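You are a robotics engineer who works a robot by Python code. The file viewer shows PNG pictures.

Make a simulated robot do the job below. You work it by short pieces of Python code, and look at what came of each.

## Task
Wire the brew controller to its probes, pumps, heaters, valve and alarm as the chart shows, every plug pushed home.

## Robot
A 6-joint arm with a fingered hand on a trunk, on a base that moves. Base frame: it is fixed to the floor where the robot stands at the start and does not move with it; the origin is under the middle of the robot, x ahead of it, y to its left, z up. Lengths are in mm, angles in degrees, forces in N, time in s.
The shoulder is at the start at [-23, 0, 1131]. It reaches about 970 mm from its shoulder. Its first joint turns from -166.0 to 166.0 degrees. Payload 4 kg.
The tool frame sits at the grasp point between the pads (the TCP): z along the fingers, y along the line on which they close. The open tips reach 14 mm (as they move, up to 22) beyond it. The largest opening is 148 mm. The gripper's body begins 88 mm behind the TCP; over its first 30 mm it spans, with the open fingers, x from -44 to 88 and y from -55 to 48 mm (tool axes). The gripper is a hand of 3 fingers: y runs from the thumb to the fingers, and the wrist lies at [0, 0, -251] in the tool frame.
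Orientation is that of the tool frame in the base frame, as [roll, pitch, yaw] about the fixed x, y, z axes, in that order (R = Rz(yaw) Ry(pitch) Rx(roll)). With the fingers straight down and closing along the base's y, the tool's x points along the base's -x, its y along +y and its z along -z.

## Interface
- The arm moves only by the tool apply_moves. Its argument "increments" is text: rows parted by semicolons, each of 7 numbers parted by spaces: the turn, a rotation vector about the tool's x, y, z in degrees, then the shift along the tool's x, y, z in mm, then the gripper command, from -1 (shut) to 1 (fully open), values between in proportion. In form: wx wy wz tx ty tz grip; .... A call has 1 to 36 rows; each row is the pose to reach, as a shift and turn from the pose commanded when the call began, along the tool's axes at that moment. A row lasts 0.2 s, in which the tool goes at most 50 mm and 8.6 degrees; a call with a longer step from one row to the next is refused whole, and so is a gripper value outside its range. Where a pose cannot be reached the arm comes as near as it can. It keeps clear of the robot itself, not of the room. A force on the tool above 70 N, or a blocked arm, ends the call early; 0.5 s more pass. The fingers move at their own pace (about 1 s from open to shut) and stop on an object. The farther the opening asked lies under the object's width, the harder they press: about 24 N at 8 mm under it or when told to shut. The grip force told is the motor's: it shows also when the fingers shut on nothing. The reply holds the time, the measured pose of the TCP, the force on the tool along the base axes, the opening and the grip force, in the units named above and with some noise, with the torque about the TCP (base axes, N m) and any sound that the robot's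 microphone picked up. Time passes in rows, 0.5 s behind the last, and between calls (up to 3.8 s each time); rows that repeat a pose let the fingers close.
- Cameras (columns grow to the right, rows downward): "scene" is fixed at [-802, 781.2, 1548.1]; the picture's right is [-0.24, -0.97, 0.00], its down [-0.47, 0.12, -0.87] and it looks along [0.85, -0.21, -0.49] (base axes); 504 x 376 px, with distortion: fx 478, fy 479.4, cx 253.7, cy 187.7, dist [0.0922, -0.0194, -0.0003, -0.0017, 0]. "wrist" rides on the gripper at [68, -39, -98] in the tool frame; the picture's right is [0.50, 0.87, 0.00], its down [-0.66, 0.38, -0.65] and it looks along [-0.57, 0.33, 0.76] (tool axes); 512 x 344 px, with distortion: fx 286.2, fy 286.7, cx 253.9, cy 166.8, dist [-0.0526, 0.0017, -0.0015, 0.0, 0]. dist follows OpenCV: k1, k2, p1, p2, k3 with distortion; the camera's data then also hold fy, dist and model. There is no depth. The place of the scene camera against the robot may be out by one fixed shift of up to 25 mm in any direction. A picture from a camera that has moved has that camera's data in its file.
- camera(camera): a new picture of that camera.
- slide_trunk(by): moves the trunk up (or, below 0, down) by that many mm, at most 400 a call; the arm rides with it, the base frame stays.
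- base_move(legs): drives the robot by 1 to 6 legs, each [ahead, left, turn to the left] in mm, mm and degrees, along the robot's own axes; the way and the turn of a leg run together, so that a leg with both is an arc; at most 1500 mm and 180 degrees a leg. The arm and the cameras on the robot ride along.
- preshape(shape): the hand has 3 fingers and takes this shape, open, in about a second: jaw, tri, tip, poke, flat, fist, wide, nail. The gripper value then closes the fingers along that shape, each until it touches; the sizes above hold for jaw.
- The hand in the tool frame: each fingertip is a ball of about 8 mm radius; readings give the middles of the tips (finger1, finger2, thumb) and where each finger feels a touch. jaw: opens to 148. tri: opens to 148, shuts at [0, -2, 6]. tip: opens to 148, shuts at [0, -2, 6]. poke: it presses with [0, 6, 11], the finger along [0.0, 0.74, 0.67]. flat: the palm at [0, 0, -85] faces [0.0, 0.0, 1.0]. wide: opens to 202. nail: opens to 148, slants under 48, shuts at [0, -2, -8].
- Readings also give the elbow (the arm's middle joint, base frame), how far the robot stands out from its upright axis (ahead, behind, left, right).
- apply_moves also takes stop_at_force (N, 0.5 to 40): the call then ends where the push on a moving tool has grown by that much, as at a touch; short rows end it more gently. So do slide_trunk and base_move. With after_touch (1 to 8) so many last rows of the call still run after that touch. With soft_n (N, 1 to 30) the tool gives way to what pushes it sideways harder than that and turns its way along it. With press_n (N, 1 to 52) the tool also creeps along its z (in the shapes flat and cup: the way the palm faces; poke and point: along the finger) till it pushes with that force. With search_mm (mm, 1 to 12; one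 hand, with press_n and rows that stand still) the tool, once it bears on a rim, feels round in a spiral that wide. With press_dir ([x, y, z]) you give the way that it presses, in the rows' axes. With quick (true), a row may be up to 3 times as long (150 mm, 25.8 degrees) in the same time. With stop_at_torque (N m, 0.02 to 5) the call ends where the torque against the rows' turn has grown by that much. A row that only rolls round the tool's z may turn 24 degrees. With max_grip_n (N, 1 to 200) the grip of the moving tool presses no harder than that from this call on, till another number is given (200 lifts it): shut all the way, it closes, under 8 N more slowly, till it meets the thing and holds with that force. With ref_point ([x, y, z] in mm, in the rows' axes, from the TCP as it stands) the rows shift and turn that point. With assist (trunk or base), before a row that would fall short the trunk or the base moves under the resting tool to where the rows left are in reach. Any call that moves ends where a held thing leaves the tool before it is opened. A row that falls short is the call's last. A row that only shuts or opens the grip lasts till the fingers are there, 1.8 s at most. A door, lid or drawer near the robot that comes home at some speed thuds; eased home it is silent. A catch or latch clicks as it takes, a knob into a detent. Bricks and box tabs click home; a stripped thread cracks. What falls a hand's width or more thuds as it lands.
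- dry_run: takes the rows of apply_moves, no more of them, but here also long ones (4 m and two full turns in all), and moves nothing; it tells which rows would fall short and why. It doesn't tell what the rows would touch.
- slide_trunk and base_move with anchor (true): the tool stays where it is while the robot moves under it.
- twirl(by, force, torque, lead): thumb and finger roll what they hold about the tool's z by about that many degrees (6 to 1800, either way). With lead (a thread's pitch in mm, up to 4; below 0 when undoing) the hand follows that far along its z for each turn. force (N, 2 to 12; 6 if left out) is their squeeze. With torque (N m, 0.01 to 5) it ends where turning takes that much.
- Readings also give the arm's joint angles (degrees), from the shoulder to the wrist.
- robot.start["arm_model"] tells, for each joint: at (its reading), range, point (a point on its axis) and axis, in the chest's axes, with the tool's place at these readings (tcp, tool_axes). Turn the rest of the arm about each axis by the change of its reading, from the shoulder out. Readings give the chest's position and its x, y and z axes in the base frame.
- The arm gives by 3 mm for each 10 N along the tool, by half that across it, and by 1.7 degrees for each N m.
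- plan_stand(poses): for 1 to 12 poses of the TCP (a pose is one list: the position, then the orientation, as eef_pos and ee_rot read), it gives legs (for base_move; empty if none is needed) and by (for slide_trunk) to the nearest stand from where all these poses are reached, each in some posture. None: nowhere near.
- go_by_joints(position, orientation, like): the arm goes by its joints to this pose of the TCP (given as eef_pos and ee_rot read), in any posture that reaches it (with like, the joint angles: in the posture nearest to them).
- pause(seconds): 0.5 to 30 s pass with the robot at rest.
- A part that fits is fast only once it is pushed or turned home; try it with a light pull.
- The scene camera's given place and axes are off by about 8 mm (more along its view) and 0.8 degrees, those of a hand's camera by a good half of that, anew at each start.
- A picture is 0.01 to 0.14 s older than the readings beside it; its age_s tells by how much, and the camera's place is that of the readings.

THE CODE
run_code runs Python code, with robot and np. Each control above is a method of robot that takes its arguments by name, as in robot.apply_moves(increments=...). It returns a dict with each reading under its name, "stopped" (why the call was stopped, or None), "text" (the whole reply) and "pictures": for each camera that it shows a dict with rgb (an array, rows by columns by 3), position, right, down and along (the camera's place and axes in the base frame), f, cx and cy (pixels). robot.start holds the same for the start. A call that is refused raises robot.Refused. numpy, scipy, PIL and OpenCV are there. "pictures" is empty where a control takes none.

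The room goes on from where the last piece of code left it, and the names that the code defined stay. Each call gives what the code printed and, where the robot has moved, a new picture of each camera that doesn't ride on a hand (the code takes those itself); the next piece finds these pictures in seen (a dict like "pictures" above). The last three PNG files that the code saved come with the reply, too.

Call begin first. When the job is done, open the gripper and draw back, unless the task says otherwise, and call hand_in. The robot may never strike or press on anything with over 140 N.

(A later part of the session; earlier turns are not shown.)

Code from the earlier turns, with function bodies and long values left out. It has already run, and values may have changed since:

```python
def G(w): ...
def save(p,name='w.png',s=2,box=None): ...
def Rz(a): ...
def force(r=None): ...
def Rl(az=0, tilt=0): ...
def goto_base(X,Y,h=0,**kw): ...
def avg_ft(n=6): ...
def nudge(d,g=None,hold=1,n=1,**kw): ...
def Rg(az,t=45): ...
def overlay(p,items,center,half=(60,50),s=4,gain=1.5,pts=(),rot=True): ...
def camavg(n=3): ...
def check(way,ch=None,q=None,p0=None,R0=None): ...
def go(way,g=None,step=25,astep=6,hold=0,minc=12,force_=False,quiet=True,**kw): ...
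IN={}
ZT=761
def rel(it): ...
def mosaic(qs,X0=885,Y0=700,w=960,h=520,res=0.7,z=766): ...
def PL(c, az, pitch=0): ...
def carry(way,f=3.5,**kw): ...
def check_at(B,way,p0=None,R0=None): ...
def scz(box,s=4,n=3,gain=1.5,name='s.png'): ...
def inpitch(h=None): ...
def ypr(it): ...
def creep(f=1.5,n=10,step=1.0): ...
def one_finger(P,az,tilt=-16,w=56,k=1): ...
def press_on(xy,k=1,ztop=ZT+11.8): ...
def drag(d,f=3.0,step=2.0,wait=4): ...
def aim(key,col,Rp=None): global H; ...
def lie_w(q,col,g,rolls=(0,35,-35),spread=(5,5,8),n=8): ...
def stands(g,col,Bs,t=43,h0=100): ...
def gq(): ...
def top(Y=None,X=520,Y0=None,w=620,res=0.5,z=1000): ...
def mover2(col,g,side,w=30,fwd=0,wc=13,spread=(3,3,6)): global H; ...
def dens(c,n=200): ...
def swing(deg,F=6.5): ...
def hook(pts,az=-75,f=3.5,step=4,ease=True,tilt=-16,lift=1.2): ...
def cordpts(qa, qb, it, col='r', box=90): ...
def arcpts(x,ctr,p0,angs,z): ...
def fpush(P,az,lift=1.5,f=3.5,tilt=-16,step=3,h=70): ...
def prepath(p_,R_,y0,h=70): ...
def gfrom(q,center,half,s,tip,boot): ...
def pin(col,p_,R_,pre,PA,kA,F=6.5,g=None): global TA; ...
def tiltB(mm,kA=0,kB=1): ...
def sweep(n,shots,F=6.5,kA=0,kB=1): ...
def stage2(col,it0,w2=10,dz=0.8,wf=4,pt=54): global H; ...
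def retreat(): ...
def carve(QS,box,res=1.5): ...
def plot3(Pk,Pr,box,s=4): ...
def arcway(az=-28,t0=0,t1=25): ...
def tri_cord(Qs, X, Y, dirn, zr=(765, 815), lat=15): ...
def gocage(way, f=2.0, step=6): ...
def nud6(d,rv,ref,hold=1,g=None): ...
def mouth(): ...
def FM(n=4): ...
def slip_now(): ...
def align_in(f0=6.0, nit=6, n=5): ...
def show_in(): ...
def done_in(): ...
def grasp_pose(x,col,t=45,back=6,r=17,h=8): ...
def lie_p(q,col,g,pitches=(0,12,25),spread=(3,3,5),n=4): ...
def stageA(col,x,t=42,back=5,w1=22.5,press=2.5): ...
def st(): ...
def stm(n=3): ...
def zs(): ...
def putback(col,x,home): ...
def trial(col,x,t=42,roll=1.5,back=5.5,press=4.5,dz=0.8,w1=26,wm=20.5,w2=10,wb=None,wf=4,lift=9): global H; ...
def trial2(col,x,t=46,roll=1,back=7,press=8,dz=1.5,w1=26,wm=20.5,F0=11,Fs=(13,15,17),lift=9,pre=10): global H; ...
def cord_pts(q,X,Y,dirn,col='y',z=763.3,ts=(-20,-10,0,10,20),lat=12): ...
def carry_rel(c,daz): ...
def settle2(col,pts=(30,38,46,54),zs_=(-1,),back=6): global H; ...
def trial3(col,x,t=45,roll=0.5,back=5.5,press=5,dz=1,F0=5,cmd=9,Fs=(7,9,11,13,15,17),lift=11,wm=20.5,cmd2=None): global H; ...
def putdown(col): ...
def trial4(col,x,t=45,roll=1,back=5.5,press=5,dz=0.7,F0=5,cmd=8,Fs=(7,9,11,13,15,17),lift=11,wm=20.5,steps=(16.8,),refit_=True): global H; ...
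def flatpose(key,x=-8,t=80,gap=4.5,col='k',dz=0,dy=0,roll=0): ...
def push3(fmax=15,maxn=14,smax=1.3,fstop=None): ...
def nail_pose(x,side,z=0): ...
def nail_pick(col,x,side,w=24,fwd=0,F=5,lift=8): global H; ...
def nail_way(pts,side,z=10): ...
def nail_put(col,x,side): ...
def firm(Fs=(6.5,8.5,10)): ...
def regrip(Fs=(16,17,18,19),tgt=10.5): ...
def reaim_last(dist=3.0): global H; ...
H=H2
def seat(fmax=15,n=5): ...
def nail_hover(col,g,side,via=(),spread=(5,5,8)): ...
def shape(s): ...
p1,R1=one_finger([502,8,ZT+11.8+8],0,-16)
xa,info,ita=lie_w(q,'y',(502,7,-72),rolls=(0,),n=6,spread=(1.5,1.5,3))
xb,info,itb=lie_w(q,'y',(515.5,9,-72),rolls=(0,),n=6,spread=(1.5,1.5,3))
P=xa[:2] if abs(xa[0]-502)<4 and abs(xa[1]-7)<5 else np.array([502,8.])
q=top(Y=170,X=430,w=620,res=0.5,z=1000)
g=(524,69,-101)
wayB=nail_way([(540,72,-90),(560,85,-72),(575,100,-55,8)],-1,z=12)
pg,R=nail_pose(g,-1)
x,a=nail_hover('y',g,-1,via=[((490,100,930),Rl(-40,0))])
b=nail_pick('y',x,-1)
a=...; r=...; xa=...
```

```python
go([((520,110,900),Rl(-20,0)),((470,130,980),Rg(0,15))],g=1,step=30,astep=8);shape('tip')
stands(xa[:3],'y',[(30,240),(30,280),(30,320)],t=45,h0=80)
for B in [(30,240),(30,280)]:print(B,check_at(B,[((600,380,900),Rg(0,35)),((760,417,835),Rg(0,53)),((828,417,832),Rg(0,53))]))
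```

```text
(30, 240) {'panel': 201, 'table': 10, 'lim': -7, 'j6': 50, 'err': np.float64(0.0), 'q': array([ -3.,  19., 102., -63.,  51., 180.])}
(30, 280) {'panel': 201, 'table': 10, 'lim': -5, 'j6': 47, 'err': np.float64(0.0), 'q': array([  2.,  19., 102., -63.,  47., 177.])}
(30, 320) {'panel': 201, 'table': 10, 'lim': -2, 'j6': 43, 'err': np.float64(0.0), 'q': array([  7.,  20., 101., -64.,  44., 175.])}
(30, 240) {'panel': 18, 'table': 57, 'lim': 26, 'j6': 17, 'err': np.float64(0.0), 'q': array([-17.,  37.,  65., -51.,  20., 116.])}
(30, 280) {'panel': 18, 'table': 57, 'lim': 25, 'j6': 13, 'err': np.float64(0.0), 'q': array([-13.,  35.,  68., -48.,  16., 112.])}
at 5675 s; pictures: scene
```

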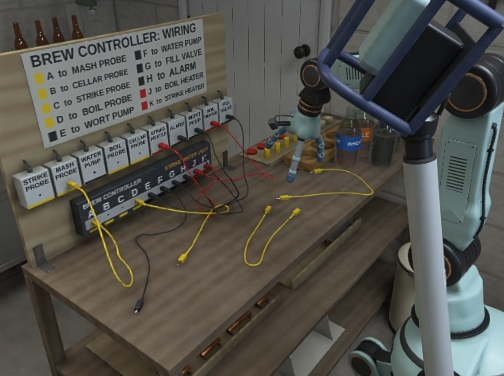

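```python
stands(xa[:3],'y',[(30,560),(30,590),(60,590)],t=45,h0=80)
for B in [(30,560),(30,590),(60,590)]:print(B,check_at(B,[((600,440,900),Rg(0,35)),((760,417,835),Rg(0,53)),((828,417,832),Rg(0,53))]))
```

```text
(30, 560) {'panel': 201, 'table': 10, 'lim': 28, 'j6': 27, 'err': np.float64(0.0), 'q': array([ 32.,  31.,  83., -51.,  28., 144.])}
(30, 590) {'panel': 201, 'table': 10, 'lim': 34, 'j6': 27, 'err': np.float64(0.0), 'q': array([ 34.,  34.,  78., -46.,  27., 138.])}
(60, 590) {'panel': 201, 'table': 10, 'lim': 30, 'j6': 23, 'err': np.float64(0.0), 'q': array([ 36.,  30.,  85., -50.,  24., 141.])}
(30, 560) {'panel': 18, 'table': 57, 'lim': 39, 'j6': 14, 'err': np.float64(0.0), 'q': array([14., 36., 67., 50., 17.,  6.])}
(30, 590) {'panel': 18, 'table': 57, 'lim': 40, 'j6': 17, 'err': np.float64(0.0), 'q': array([17., 37., 64., 52., 20.,  3.])}
(60, 590) {'panel': 18, 'table': 57, 'lim': 38, 'j6': 17, 'err': np.float64(0.0), 'q': array([ 18.,  32.,  74.,  64.,  18., -10.])}
at 5675 s; pictures: none, as the robot has not moved
```

```python
goto_base(30,590)
def approach2(col,g,via=(),t=45,back=5.5,h0=80):
    pg,R=grasp_pose(g,col,t,back,r=17,h=9)
    go(list(via)+[(pg+[0,0,h0],R),(pg+[0,0,50],R)],g=G(62),step=35,astep=8,hold=3)
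    q=camavg(2);x,info,it=lie_w(q,col,g,rolls=(0,),n=8,spread=(4,4,5))
    a=overlay(q,[it],it[1],(96,84),3,gain=1.6)
    if info['inl']<0.6: save(a,'c.png',1.3);raise RuntimeError('poor fit')
    pg,R=grasp_pose(x[:3],col,t,back,r=17,h=9)
    r=go([(pg+[0,0,16],R)],g=G(42),step=10,hold=3,stop_at_force=3);print(r['stopped'])
    q=camavg(3);x,info,it=lie_w(q,col,x[:3],rolls=(0,),n=8,spread=(1.5,1.5,3))
    return x[:3],np.hstack([a,overlay(q,[it],it[1],(72,63),4,gain=1.6)])
x,a=approach2('y',xa[:3],via=[((480,380,980),Rg(-35,30))]);save(a,'c.png',1)
```

```text
base [ 30.23 593.42   0.05]
lie [578.5  94.3 -71.7   3.7] 0.98 0.03 63
None
lie [578.5  94.2 -72.    4.9] 1.0 0.06 63
at 5686 s; pictures: scene, c.png
```

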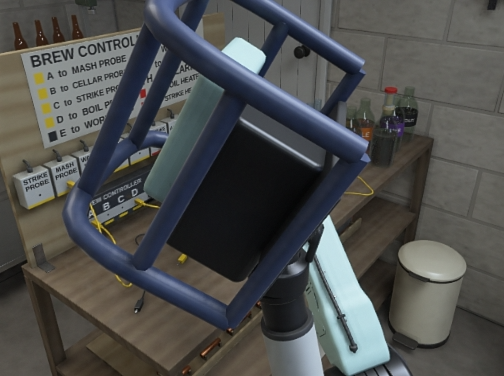

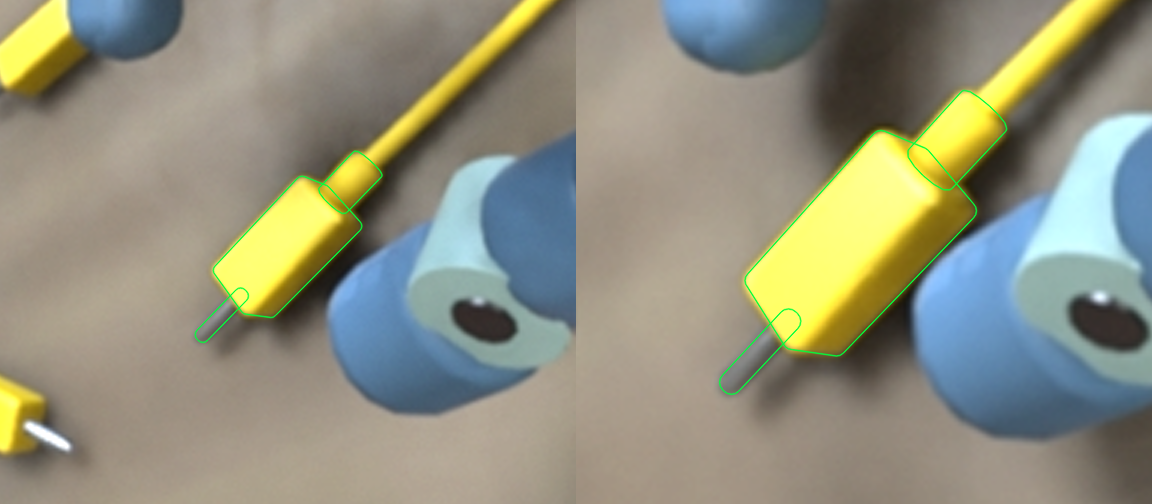

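```python
def pick(col,x,back=5.5):
    trial4(col,x,Fs=(),back=back)
    v=st()
    if not(v[4]>=2 and v[0]>21.3): print('no hold');return None
    firm((6.5,8.5,10))
    if st()[3]<9: regrip(Fs=(11.5,13,14.5,16,17),tgt=10)
    for i in range(2): nudge([0,0,.2],hold=4);print(np.round(stm(2),1))
    return settle2(col,pts=(46,52,58),zs_=(3,),back=5)
a=pick('y',x);save(a,'c.png',1.2)
```

```text
t45 roll1 back5.5 press5 F0 5 -> weak
     s1[z 2.8 3.8 sep 30.4 D 26.1 w 20.9 F 0.0 n1 Fz 5]
     w16.8[z 3.4 3.6 sep 26.6 D 20.6 w 16.5 F 1.0 n2 Fz 3]
     c1[z 3.5 2.9 sep 25.2 D 14.3 w 13.2 F 4.7 n2 Fz 4]
     up[z 10.3 9.9 sep 26.0 D 17.0 w 13.2 F 2.9 n2 Fz 0]
  G3 [25.1 15.  13.2  3.8  2. ]
  F 6.5 [25.3 15.9 12.1  3.   2. ]
  F 8.5 [25.3 15.6 13.3  4.   2. ]
  F 10 [24.1 15.1 13.4  4.7  2. ]
 lim 11.5 [24.1 15.  12.8  5.2  2. ]
 lim 13 [24.1 12.8 13.6  5.6  2. ]
 lim 14.5 [24.1 11.4 13.4  6.4  2. ]
 lim 16 [23.  10.6 12.  11.   3. ]
[23.  10.3 12.2 10.9  3. ]
[23.  11.4 12.4 11.4  3. ]
  try 46 3 pitch 48.5 [ 3.   0.1 -0.5  0.8  2.5 -0.5] 0.97 0.14 39
  try 52 3 pitch 49.8 [ 3.6 -0.   0.6  1.6 -2.2 -1.3] 0.98 0.2 40
  try 58 3 pitch 50.2 [ 3.7  0.1  2.   2.  -7.8 -1.5] 0.97 0.16 39
pitch 48.5
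  tips [array([-7.1,  1. , 13.9]), array([-11.7, -11.2,   3.8]), array([-11.9,  11.8,   3.2])] touch [array([-2.9, -3.5,  6.2]), array([-12. ,  -6.2,   4. ]), array([-12.7,   6.7,   3.3])] F [-0.21  0.11 -0.42] w 12.3 11.2
at 5726 s; pictures: scene, c.png
```

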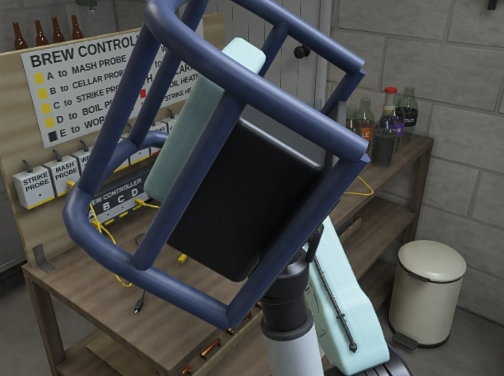

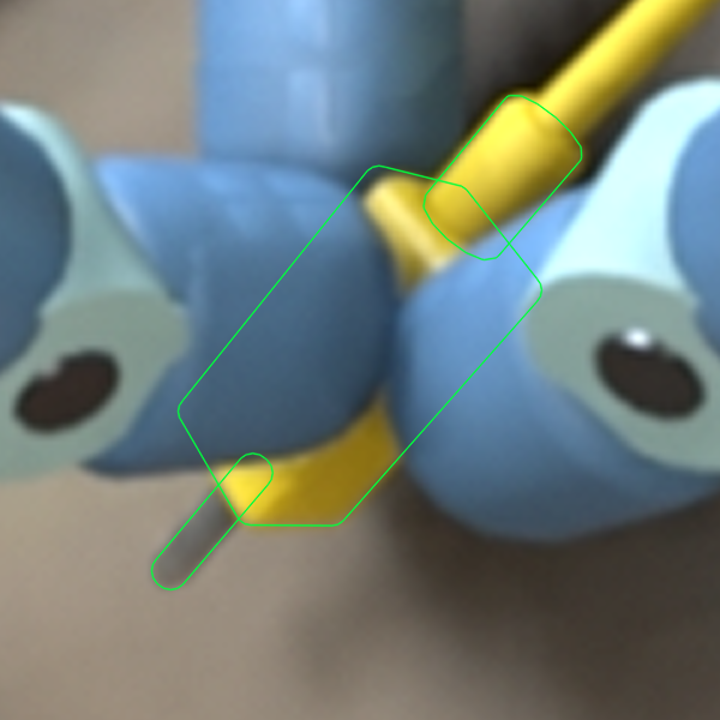

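```python
x,info,a0=putdown('y')
if info['inl']>0.75:
    a=pick('y',x[:3],back=8.0);save(a,'c.png',1.2)
save(a0,'d.png',1)
```

```text
lie [578.3  91.7 -72.3   5.2] 1.0 0.03 69
t45 roll1 back8 press5 F0 5 -> weak
     s1[z 2.2 2.4 sep 32.1 D 27.2 w 20.4 F 0.1 n1 Fz 4]
     w16.8[z 2.2 2.2 sep 25.4 D 15.8 w 18.5 F 4.7 n2 Fz 3]
     c1[z 2.3 2.3 sep 25.4 D 15.8 w 17.7 F 5.2 n2 Fz 2]
     up[z 9.6 10.1 sep 25.8 D 19.9 w 17.3 F 3.0 n2 Fz -1]
  G3 [26.  16.3 16.1  4.2  2. ]
  F 6.5 [26.1 17.7 15.6  3.   2. ]
  F 8.5 [26.  16.9 15.5  4.   2. ]
  F 10 [24.  15.3 14.8  4.8  2. ]
 lim 11.5 [24.3 14.9 15.7  5.2  2. ]
 lim 13 [23.7 12.8 13.7  6.   2. ]
 lim 14.5 [23.7 12.7 14.4  6.8  2. ]
 lim 16 [23.9 12.5 13.7  7.2  2. ]
 lim 17 [23.9 12.5 13.6  7.8  2.5]
[23.9 12.5 13.4  7.6  2. ]
[23.9 12.8 13.6  8.   2.5]
  try 46 3 pitch 45.3 [ 0.7  1.1  1.1  0.4 -0.7  1.9] 0.98 0.24 49
  try 52 3 pitch 45.7 [ 0.9  1.1  2.1  1.  -6.2  1.7] 0.98 0.19 48
  try 58 3 pitch 46.4 [  0.9   1.2   3.2   1.6 -11.6   1.3] 0.98 0.19 48
pitch 45.7
  tips [array([-3.2,  1.1, 13.8]), array([ -9.3, -11.9,   2.3]), array([-9. , 11.9,  2.2])] touch [array([ 0.6, -5.4,  4.9]), array([-8.9, -5.2,  2.5]), array([-9.1,  7.1,  2. ])] F [0.15 0.01 0.04] w 13.8 8.1
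at 5775 s; pictures: scene, c.png, d.png
```

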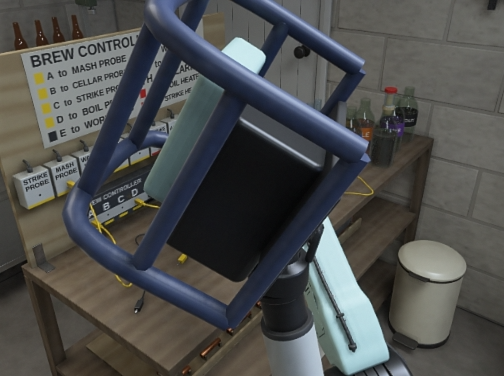

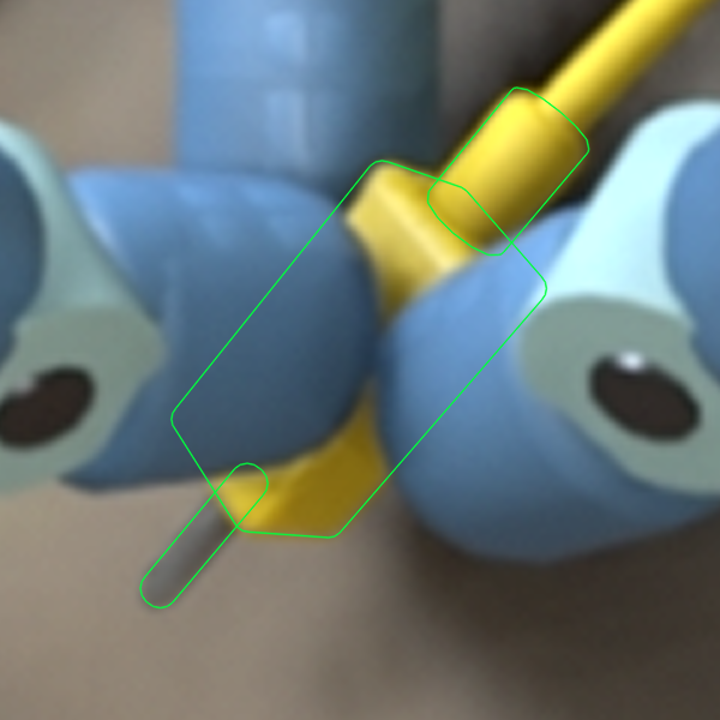

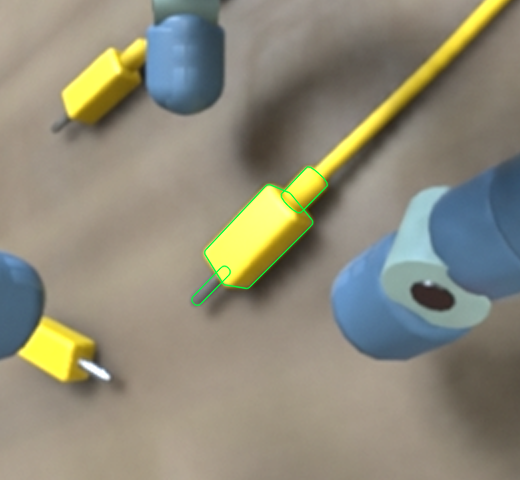

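```python
regrip(Fs=(18,19),tgt=10)
a=settle2('y',pts=(46,52),zs_=(3,),back=5);save(a,'c.png',1)
way=[PL((575,100,830),-65,12),PL((565,200,910),-35,20),PL((590,360,930),-10,22),PL((690,425,880),0,15),PL((775,417,838),0,0)]
print(check(way))
if st()[4]>=2 and st()[0]>22:
    carry(way,f=2.5);print(np.round(st(),1),force())
```

```text
lim 18 [23.9 10.4 13.7 12.7  3. ]
  try 46 3 pitch 49.7 [ 0.4  1.  -0.6  0.5  3.7  1.1] 1.0 0.2 47
  try 52 3 pitch 50.4 [ 0.7  1.1  0.5  0.7 -1.6  0.7] 1.0 0.17 47
pitch 50.4
  tips [array([-7.1, -0.1, 13.3]), array([ -9. , -12.1,   3.1]), array([-9.1, 11.8,  3.1])] touch [array([-3.4, -1.8,  5. ]), array([-9. , -6.4,  3.3]), array([-8.6,  6.3,  3.1])] F [ 0.16  0.01 -0.3 ] w 13.9 12.7
{'air': 469, 'amber': 599, 'stout': 712, 'pale': 495, 'wheat': 391, 'panel': 78, 'table': 38, 'lim': 48, 'j6': 18, 'err': np.float64(0.1), 'q': array([19., 27., 79., 57., 19., -3.])}
[22.8 10.6 13.4 12.2  3. ] [-0.61  0.85  0.8 ]
at 5801 s; pictures: scene, c.png
```

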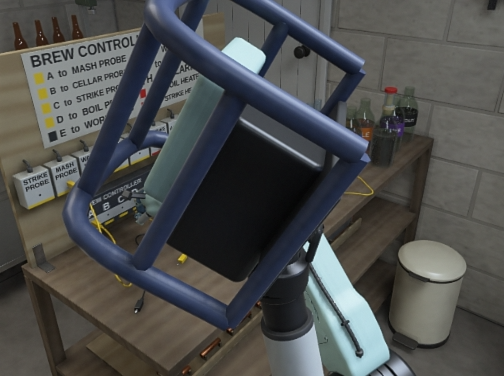

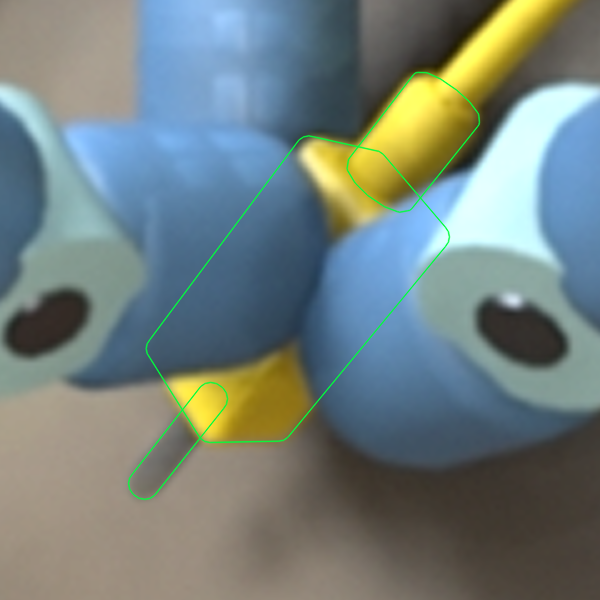

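```python
def enter(key,col,back=5):
    a=settle2(col,pts=(inpitch()-4,inpitch()+2),zs_=(3,),back=back)
    F0_,T0_=avg_ft(6);T0k=T0_*0.8;print('F0',F0_)
    b=aim(key,col);IN['T0']=T0k;IN['Hs']=H
    c_=reaim_last()
    d=creep(n=12);print(np.round(st(),1))
    save(np.hstack([b,c_]),'d.png',1);save(d,'c.png',1.2)
enter('C','y')
```

```text
try 46.38236806917693 3 pitch 47.4 [ 0.6  0.3 -1.2 -4.4  0.9  2.7] 0.92 0.17 44
  try 52.38236806917693 3 pitch 48.5 [ 1.1  0.3 -0.2 -3.8 -3.9  1.9] 0.91 0.16 43
pitch 47.4
  tips [array([-4.5, -0.6, 14.7]), array([ -8.6, -11.6,   4.3]), array([-8. , 11.2,  5.3])] touch [array([-2. , -3.4,  7. ]), array([-8. , -6.5,  4.1]), array([-7.3,  6.6,  5.2])] F [-0.61  0.85  0.8 ] w 13.4 12.2
F0 [-0.06  0.09 -0.05]
refit [-0.2  0.2  0.3  0.2 -0.1  0.3] 0.96 pitch 47.3
hole [417.89 829.31] map [416.67 826.98]
hole [416.96 828.21] tip->hole [ 9.57 -1.58 -1.19]
hole [417.61 829.37] tip->hole [4.95 0.96 1.82]
hole [416.35 828.2 ] tip->hole [ 8.16 -0.91 -0.63]
hole [416.65 828.37] tip->hole [ 6.21 -0.3  -0.55]
refit [ 0.2 -0.2  0.1 -0.1 -0.1  0.1] 0.93
hole [416.64 828.36] tip->hole [ 6.01 -0.12 -0.68]
steps 5 F [-1.83  0.19  1.03] model tip [852.34 415.89 828.9 ]
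[22.7  9.1 14.4 17.8  3. ]
at 5819 s; pictures: scene, d.png, c.png
```

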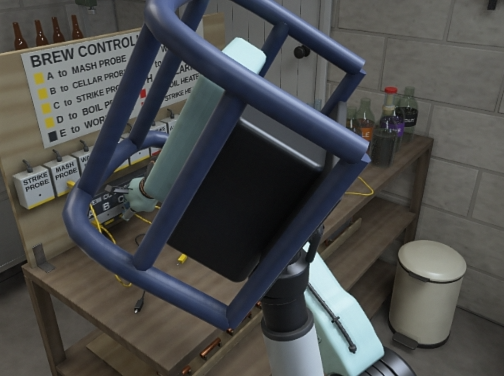

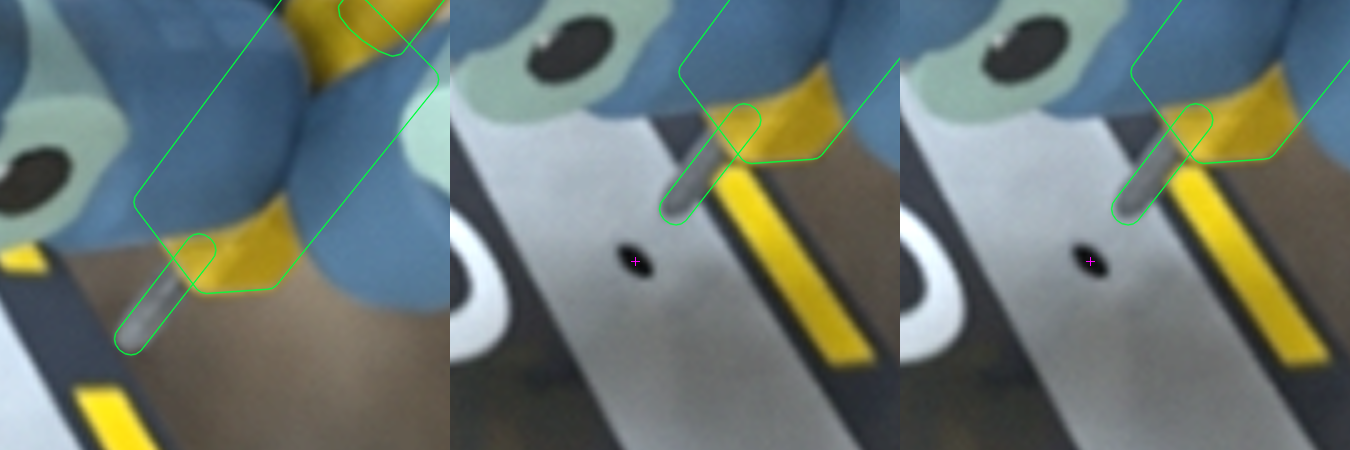

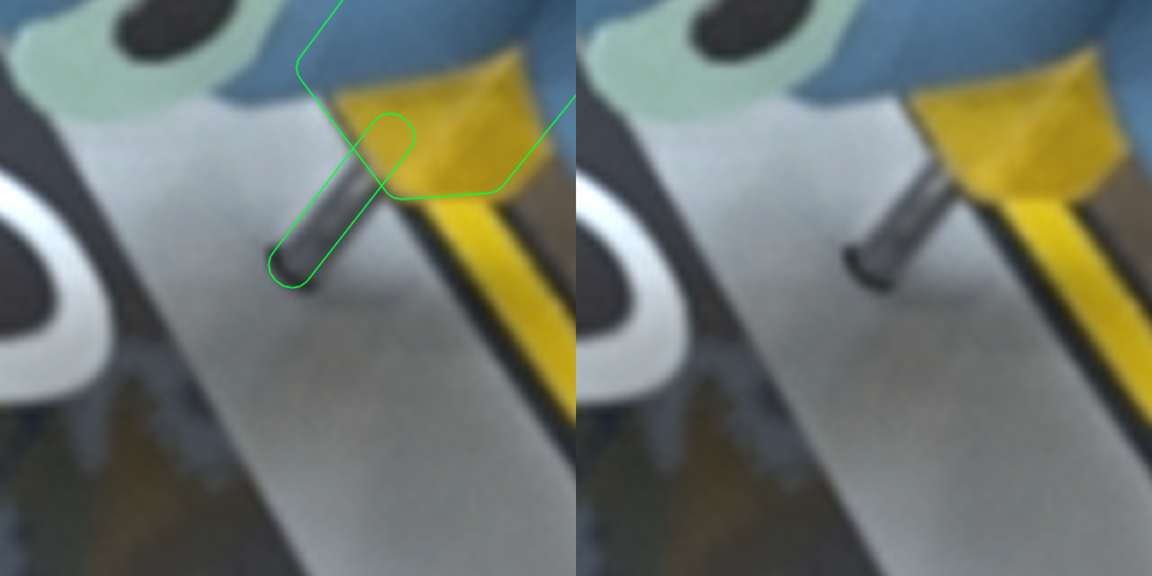

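```python
nudge([0,0,0.5],hold=1)
align_in(f0=4,nit=7,n=3)
print(slip_now(),np.round(st(),1));rel(IN['it2']);print(ypr(IN['it2']))
save(show_in(),'c.png',1.1)
```

```text
al x 2.4 F[-1.7  0.3  1.2] M[  9. -10. -10.] [0. 0. 0.]
 al x 1.3 F[-3.   0.4  1.2] M[-14.   3.  -5.] [0. 0. 0.]
 al x 1.3 F[-2.9  0.3  1.2] M[-18. -18.   1.] [0. 0. 0.]
 al x 3.4 F[-1.4 -0.   0.1] M[-12.  -0.  -3.] [0. 0. 0.]
 al x 3.9 F[-1.6  0.4  0.3] M[-20. -14.   8.] [0. 0. 0.]
 al x 5.1 F[-2.2  0.4  1. ] M[-18.  -8.  -3.] [0. 0. 0.]
 al x 4.5 F[-3.2  0.6  0.9] M[ 16. -10.  -6.] [0. 0. 0.]
(np.float64(9.963833682287031), 0.9, np.float64(0.9504226076196014)) [23.   9.3 14.  17.7  3. ]
  tips [array([-7.5, -2.3, 13. ]), array([ -8.8, -12.3,   4. ]), array([-7.2, 10.7,  3.8])] touch [array([-4.4, -1.9,  4.6]), array([-9.8, -6.1,  4.4]), array([-6.9,  5.7,  4.3])] F [-3.37  0.52  1.01] w 14.0 17.7
[ 2.  -2.2 -2.5]
at 5836 s; pictures: scene, c.png
```

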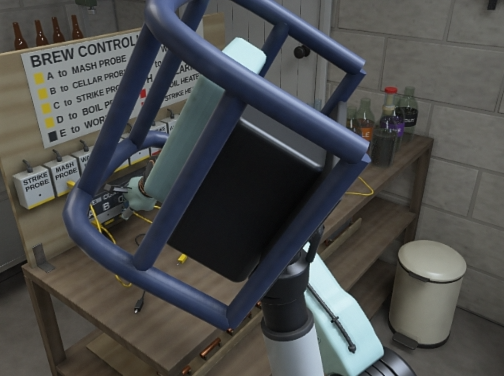

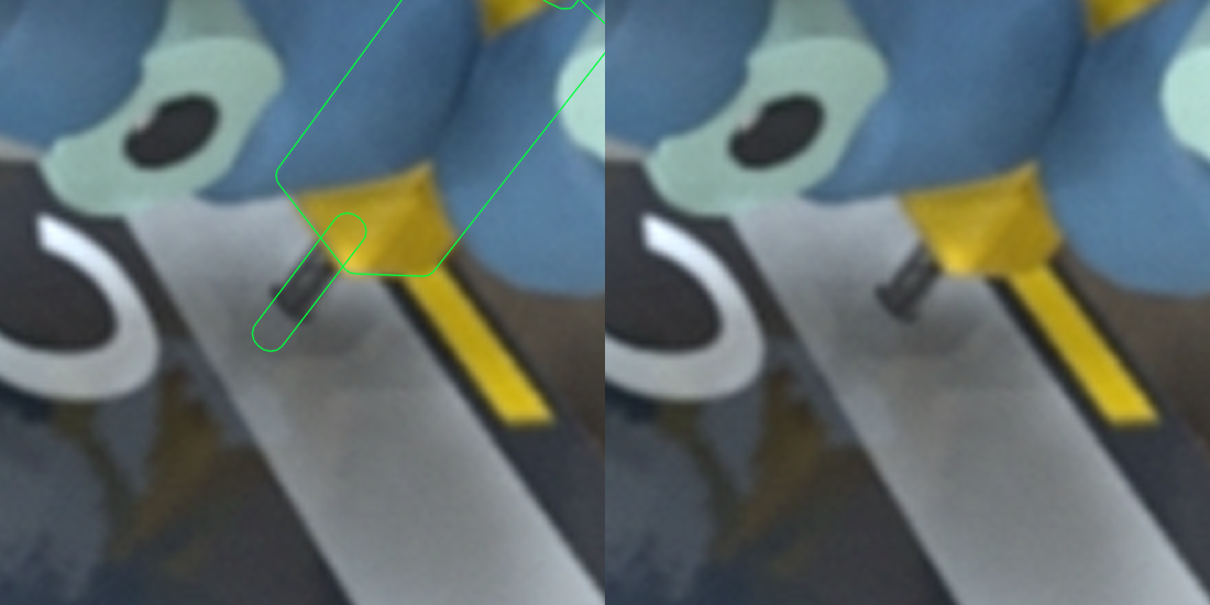

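```python
IN['Hs']=H
res_=push3(fmax=14,maxn=18,fstop=14.5,smax=2.0);print(res_);rel(IN['it2'])
save(show_in(),'c.png',1.1)
```

```text
F[-3.9  0.   0.9] M[15. 17.] gap 9.9 (0.93) slip 0.2 sep 23.0 D 7.8 grip 14.6/18.3 
 F[-2.9  0.2  0.5] M[  6. -10.] gap 8.9 (0.85) slip 0.2 sep 23.0 D 7.8 grip 14.6/18.6 
 F[-6.1  0.5  0.6] M[-33.  -5.] gap 5.8 (0.86) slip -0.6 sep 22.4 D 8.6 grip 14.6/18.3 
 F[-7.5  0.6  0.5] M[-23.  -5.] gap 5.9 (0.89) slip -0.5 sep 22.4 D 9.6 grip 14.5/17.9 
 F[-9.3 -0.2  0.5] M[-23.  24.] gap 5.4 (0.88) slip -0.7 sep 22.4 D 9.6 grip 14.5/17.5 
 F[-9.9 -0.   0.3] M[-46.  13.] gap 5.3 (0.92) slip -0.2 sep 22.7 D 9.5 grip 14.3/18.3 
 F[-10.3   0.5   0.7] M[-42.  34.] gap 5.0 (0.96) slip -0.4 sep 23.6 D 9.8 grip 13.8/17.9 
 F[-10.9   0.7   0.9] M[-41.  -7.] gap 2.9 (0.96) slip -0.5 sep 23.6 D 9.8 grip 13.8/18.2 
 F[-7.9  0.3  0.7] M[-20.  30.] gap 2.0 (0.96) slip -0.1 sep 22.9 D 9.3 grip 13.8/18.0 
 F[-7.2  0.5  0.6] M[-20. -22.] gap 1.1 (1.00) slip -0.0 sep 22.8 D 9.8 grip 14.4/18.0 
 F[-7.6  0.6  0.5] M[-13. -22.] gap -0.5 (0.96) slip -0.1 sep 22.8 D 9.8 grip 14.4/17.5 
 F[-9.7  0.3  0.8] M[-33.  12.] gap -0.8 (1.00) slip -0.4 sep 22.8 D 9.8 grip 14.4/18.1 
 F[-11.5   1.2   0.7] M[-42. -16.] gap -1.0 (0.96) slip -0.5 sep 22.8 D 8.9 grip 14.4/18.5 
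 F[-13.5   0.8   0.8] M[-53.  22.] gap -0.5 (0.96) slip -0.8 sep 22.8 D 8.9 grip 14.4/17.4 
home
  tips [array([-5.1, -0.2, 13.3]), array([ -8.5, -11.7,   4.5]), array([-5.3, 10.8,  4.8])] touch [array([-1.8,  0.9,  6.6]), array([-7.8, -7. ,  4.5]), array([-5.5,  6.5,  5.4])] F [-13.58   0.89   0.73] w 14.4 17.4
at 5871 s; pictures: scene, c.png
```

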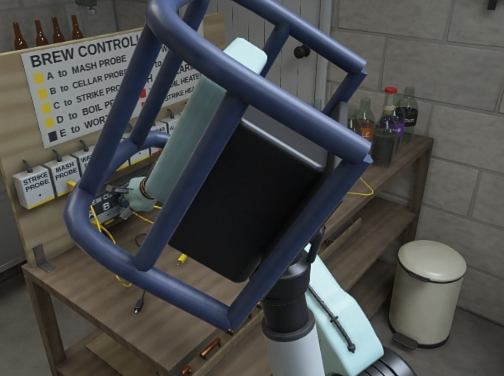

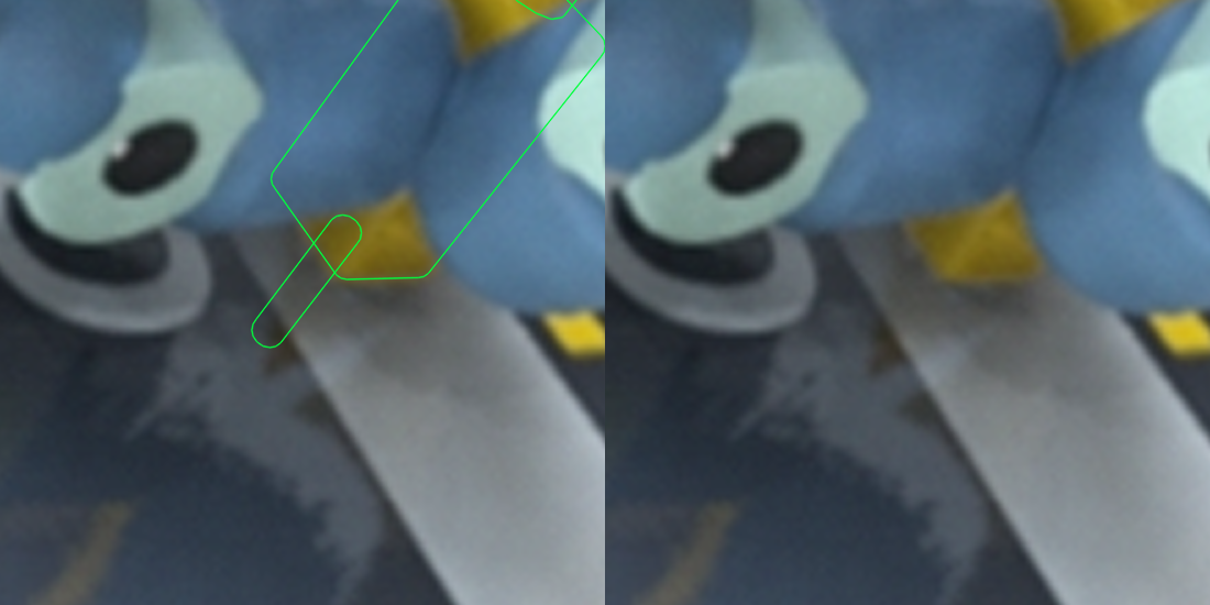

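```python
seat(fmax=14.8,n=3)
done_in();nudge([0,0,0],hold=0,max_grip_n=200);retreat()
go([((480,450,1010),Rg(0,10))],g=1,step=35)
goto_base(50,330)
qs=[]
for X,Y in [(470,480),(470,150)]:
    go([((X,Y,1010),Rl(0,-3))],g=1,step=35,hold=3);qs.append(camavg(2))
save(mosaic(qs,X0=870,Y0=700,w=860,h=480,res=0.65),'o.png',1);scz((60,130,340,320),s=4)
```

```text
F[-15.4  -0.6   0.6] gap 0.2 (0.96) slip 2.0 sep 22.8 D 9.3 x 831.9 
  tips [array([-5. , -1.4, 13.2]), array([ -7.5, -12. ,   3.8]), array([-4.3, 10.5,  4.2])] touch [array([-2.2,  2.2,  6.2]), array([-7.2, -6.8,  3.9]), array([-5.1,  5.7,  4.9])] F [-15.46  -0.46   0.62] w 14.6 17.8
opened [ 0.09  0.17 -0.19] [[34.1, 19.7, -1.4], None, None]
gap 0.1 [417.29 828.36   0.73  -0.34  -0.77] hole [417.12 828.74] 5.7 0.94 0.05 0.49
base [ 47.84 326.74   0.05]
at 5897 s; pictures: scene, w.png, o.png, s.png
```

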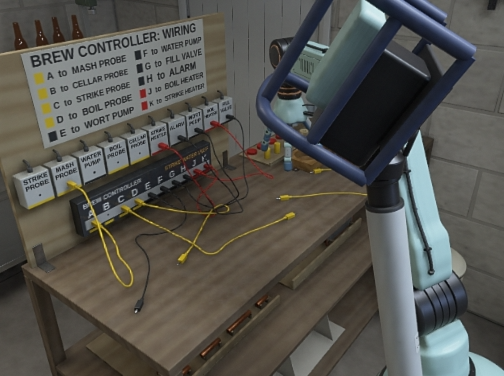

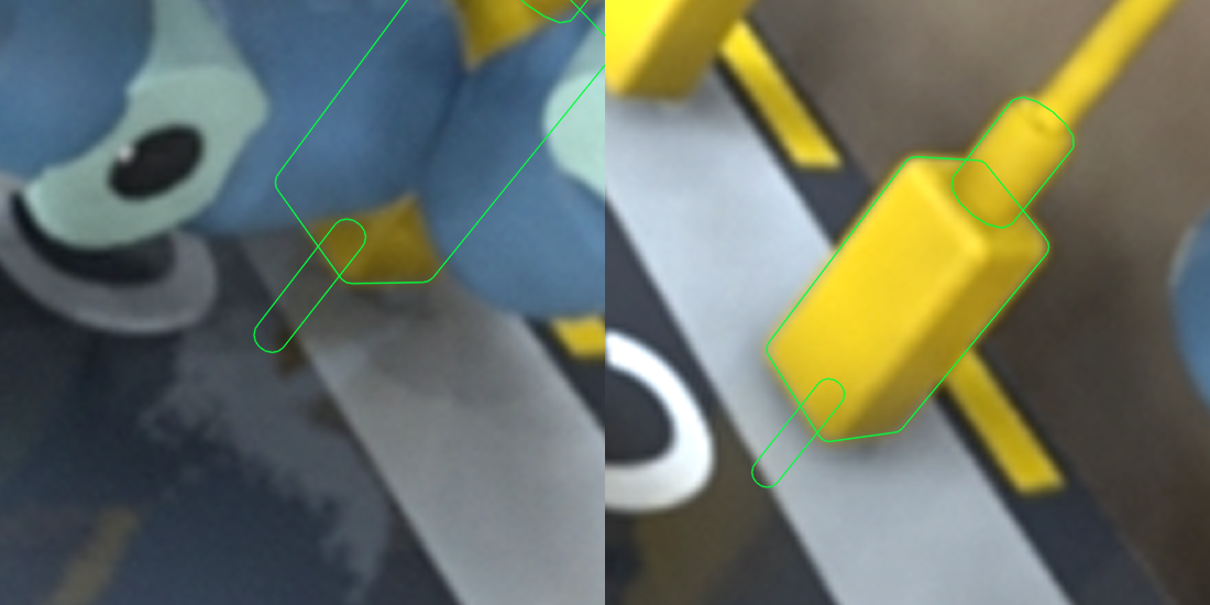

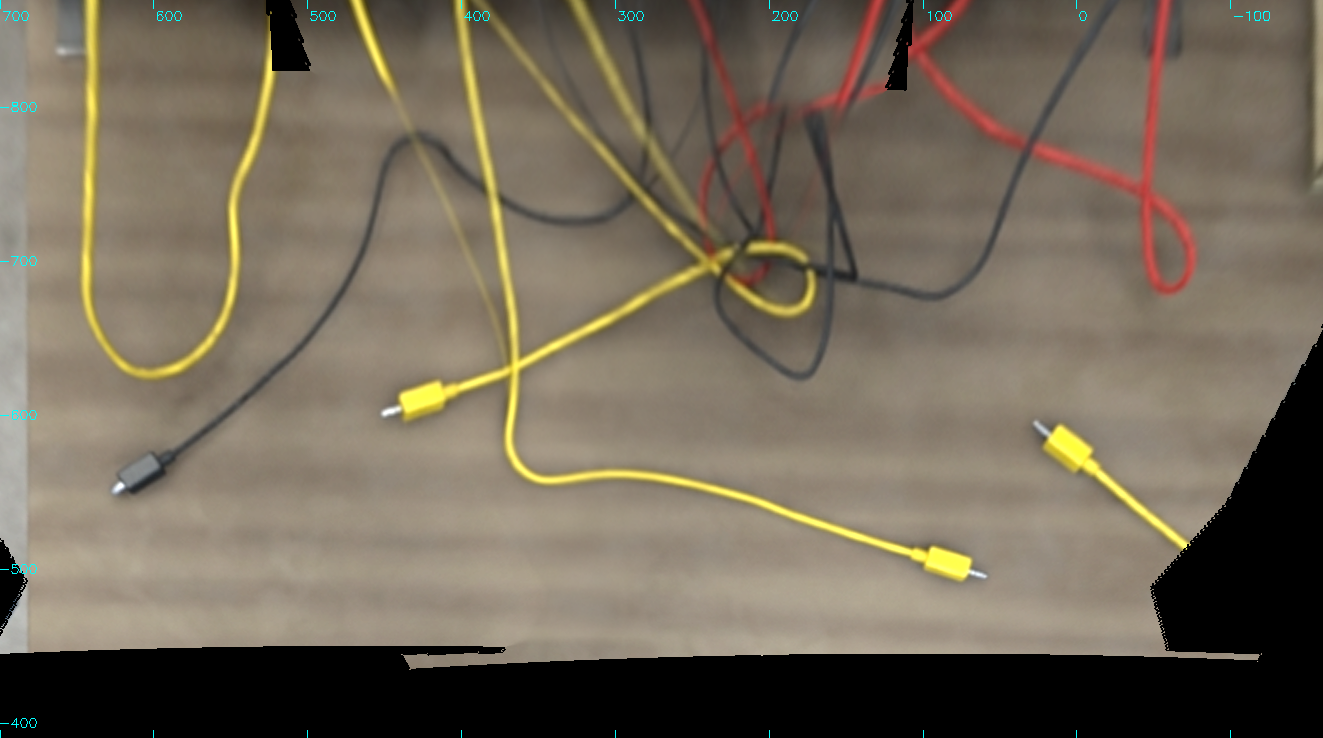

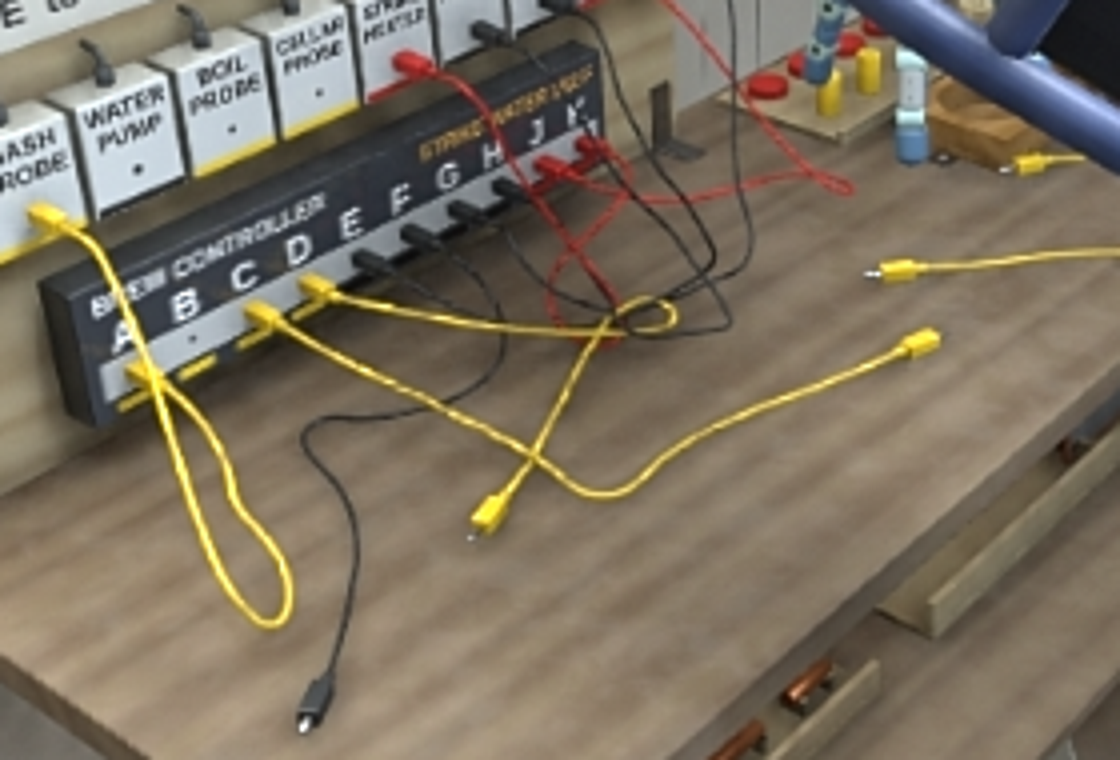

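```python
xb,info,it=lie_w(qs[1],'y',(504,84,-106),rolls=(0,),n=6)
stands(xb[:3],'y',[(30,560),(30,600),(30,640),(70,600)],t=45,h0=80)
for B in [(30,600),(70,600),(70,520),(70,450)]:
  for t_ in (45,55):
    print(B,t_,check_at(B,[((600,600,1000),Rg(0,35)),((760,631,975),Rg(0,t_)),((828,631,970),Rg(0,t_))]))
```

```text
lie [ 503.5   84.6 -107.5    1.4] 1.0 0.01 29
(30, 560) {'panel': 228, 'table': 10, 'lim': 8, 'j6': 51, 'err': np.float64(0.3), 'q': array([ 30.,  36.,  73., -45.,  57., 164.])}
(30, 600) {'panel': 228, 'table': 10, 'lim': 13, 'j6': 50, 'err': np.float64(0.3), 'q': array([ 34.,  40.,  66., -44.,  57., 159.])}
(30, 640) {'panel': 228, 'table': 10, 'lim': 18, 'j6': 49, 'err': np.float64(0.3), 'q': array([ 37.,  44.,  58., -41.,  58., 153.])}
(70, 600) {'panel': 228, 'table': 10, 'lim': 10, 'j6': 47, 'err': np.float64(0.3), 'q': array([ 36.,  35.,  77., -46.,  52., 162.])}
(30, 600) 45 {'panel': 14, 'table': 200, 'lim': 24, 'j6': 33, 'err': np.float64(0.0), 'q': array([-3., 31., 46., -4., 44., 65.])}
(30, 600) 55 {'panel': 19, 'table': 193, 'lim': 24, 'j6': 16, 'err': np.float64(0.0), 'q': array([-3., 25., 63., -8., 23., 69.])}
(70, 600) 45 {'panel': 14, 'table': 200, 'lim': 24, 'j6': 29, 'err': np.float64(0.0), 'q': array([-3., 22., 62., -5., 37., 66.])}
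(70, 600) 55 {'panel': 19, 'table': 193, 'lim': 24, 'j6': 12, 'err': np.float64(0.0), 'q': array([ -3.,  18.,  75., -11.,  18.,  72.])}
(70, 520) 45 {'panel': 14, 'table': 200, 'lim': 24, 'j6': 32, 'err': np.float64(0.0), 'q': array([-12.,  25.,  59., -16.,  39.,  79.])}
(70, 520) 55 {'panel': 19, 'table': 193, 'lim': 24, 'j6': 18, 'err': np.float64(0.0), 'q': array([-12.,  20.,  73., -32.,  22.,  95.])}
(70, 450) 45 {'panel': 14, 'table': 200, 'lim': 24, 'j6': 37, 'err': np.float64(0.0), 'q': array([-19.,  29.,  53., -24.,  44.,  88.])}
(70, 450) 55 {'panel': 19, 'table': 193, 'lim': 24, 'j6': 26, 'err': np.float64(0.0), 'q': array([-20.,  24.,  67., -42.,  28., 106.])}
at 5897 s; pictures: none, as the robot has not moved
```

```python
go([((470,300,1000),Rg(0,15))],g=1,step=35,astep=8)
goto_base(50,600)
x,a0=approach2('y',xb[:3],via=[((470,400,980),Rg(-50,30))],back=7.5);save(a0,'d.png',1)
a=pick('y',x,back=7.5)
if a is not None: save(a,'c.png',1.1)
```

```text
base [ 49.08 599.74  -0.05]
lie [ 504.5   82.5 -107.7    7.5] 0.96 0.06 45
None
lie [ 504.3   83.3 -107.2    8.2] 1.0 0.07 64
t45 roll1 back7.5 press5 F0 5 -> weak
     s1[z 1.6 2.9 sep 32.4 D 26.3 w 19.5 F 0.1 n1 Fz 5]
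     w16.8[z 1.6 2.8 sep 25.9 D 24.3 w 14.6 F 0.0 n2 Fz 3]
     c1[z 2.7 4.2 sep 24.1 D 14.3 w 13.4 F 5.0 n2 Fz 3]
     up[z 11.4 12.7 sep 24.1 D 18.5 w 13.6 F 3.0 n2 Fz -0]
  G3 [25.3 17.4 14.2  4.1  2. ]
  F 6.5 [24.8 17.8 13.4  3.2  2. ]
  F 8.5 [24.8 16.6 14.2  3.8  2. ]
  F 10 [24.3 16.4 13.6  4.2  2. ]
 lim 11.5 [24.3 16.4 13.2  5.3  2. ]
 lim 13 [24.3 15.3 13.8  5.5  2. ]
 lim 14.5 [24.3 13.4 12.9  6.5  2. ]
 lim 16 [24.3 13.2 13.7  7.4  2. ]
 lim 17 [23.6  9.9 12.8 11.6  3. ]
[23.6 10.9 13.  11.4  3. ]
[23.6 11.6 13.2 11.7  3. ]
  try 46 3 pitch 44.3 [-1.3  0.3  0.  -2.1 -1.7  2.3] 0.86 0.24 47
  try 52 3 pitch 45.3 [-1.1  0.3  0.9 -1.8 -6.7  1.5] 0.9 0.26 47
  try 58 3 pitch 46.4 [ -0.9   0.4   1.8  -1.4 -11.6   0.8] 0.8 0.23 47
pitch 45.3
  tips [array([-3.3,  1. , 15. ]), array([ -6.1, -10.7,   2.7]), array([-6.8, 12.9,  3.7])] touch [array([1.2, 7. , 5.8]), array([-6.6, -5.5,  2.2]), array([-6.6,  7.5,  3.4])] F [-0.2  -0.14 -0.17] w 13.6 11.6
at 5951 s; pictures: scene, d.png, c.png
```

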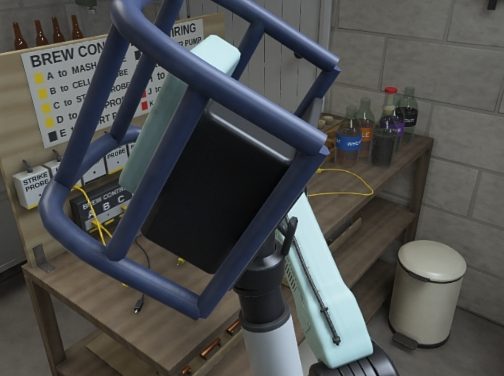

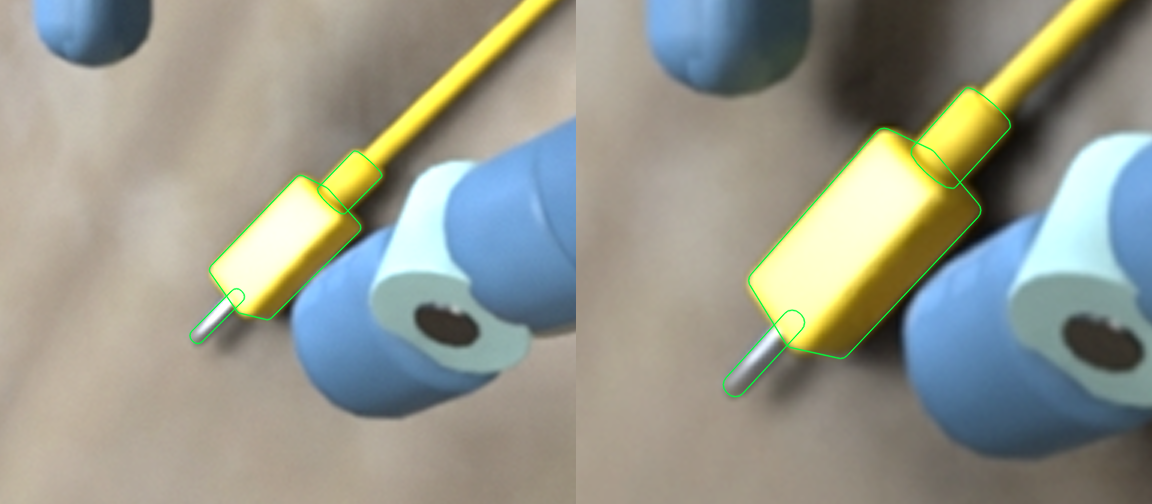

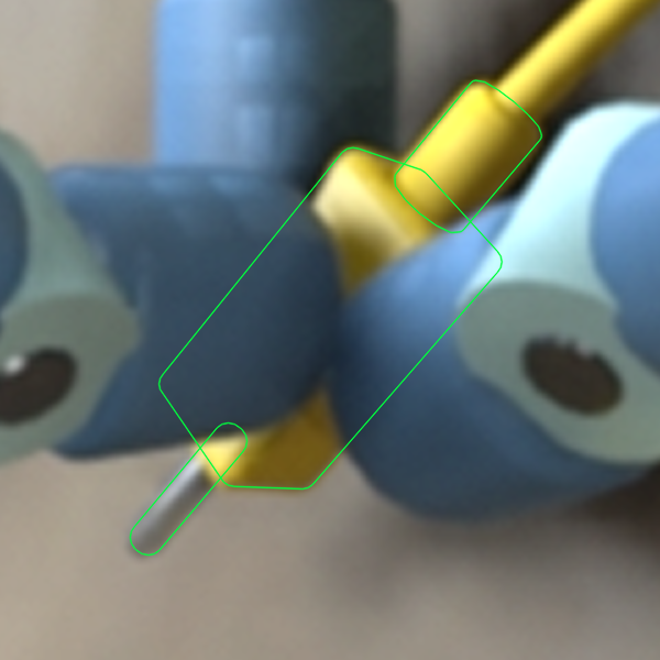

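```python
way=[PL((505,90,830),-100,8),PL((500,140,920),-70,15),PL((490,260,1040),-40,20),PL((490,450,1110),-10,20),PL((530,620,1080),0,15),PL((640,645,1020),0,8),PL((775,631,972),0,0)]
print(check(way))
carry(way,f=2.5);print(np.round(st(),1),force())
enter('STRIKE PROBE','y',back=7)
```

```text
{'air': 451, 'amber': 586, 'stout': 697, 'pale': 487, 'wheat': 383, 'panel': 74, 'table': 38, 'lim': 18, 'j6': 33, 'err': np.float64(0.0), 'q': array([-4., 15., 73., -6., 33., 69.])}
[23.5 11.2 12.9 11.8  3. ] [-0.36  0.02 -0.1 ]
  try 41.31024828791964 3 pitch 43.3 [ 0.8  0.7 -0.6 -3.6  1.9  3.4] 0.88 0.25 49
  try 47.31024828791964 3 pitch 45.1 [ 1.2  0.7  0.1 -2.2 -2.2  2.2] 0.96 0.25 48
pitch 45.1
  tips [array([-4.3, -2. , 14. ]), array([ -8.4, -12.9,   3.3]), array([-7.7, 10.6,  3.7])] touch [array([-2.4, -3.6,  5.1]), array([-7.7, -7.4,  3.1]), array([-6.8,  5.4,  4.5])] F [-0.36  0.02 -0.1 ] w 12.9 11.8
F0 [ 0.01 -0.17 -0.4 ]
refit [ 0.4 -0.5 -0.1 -0.3  0.3  1.6] 1.0 pitch 45.4
hole [630.25 965.78] map [630.98 964.18]
hole [629.73 965.01] tip->hole [ 9.71 -0.57 -1.3 ]
hole [629.76 965.52] tip->hole [5.65 0.07 0.63]
hole [630.97 966.61] tip->hole [5.9  0.99 2.34]
hole [629.34 965.82] tip->hole [ 6.87  0.06 -1.16]
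refit [ 0.  -0.1 -0.2 -0.2 -0.1  0.3] 1.0
hole [629.34 965.82] tip->hole [ 6.84  0.02 -1.06]
steps 7 F [-1.75  0.17  0.34] model tip [854.97 630.24 966.27]
[24.2 11.2 12.8  7.5  2. ]
at 6010 s; pictures: scene, d.png, c.png
```

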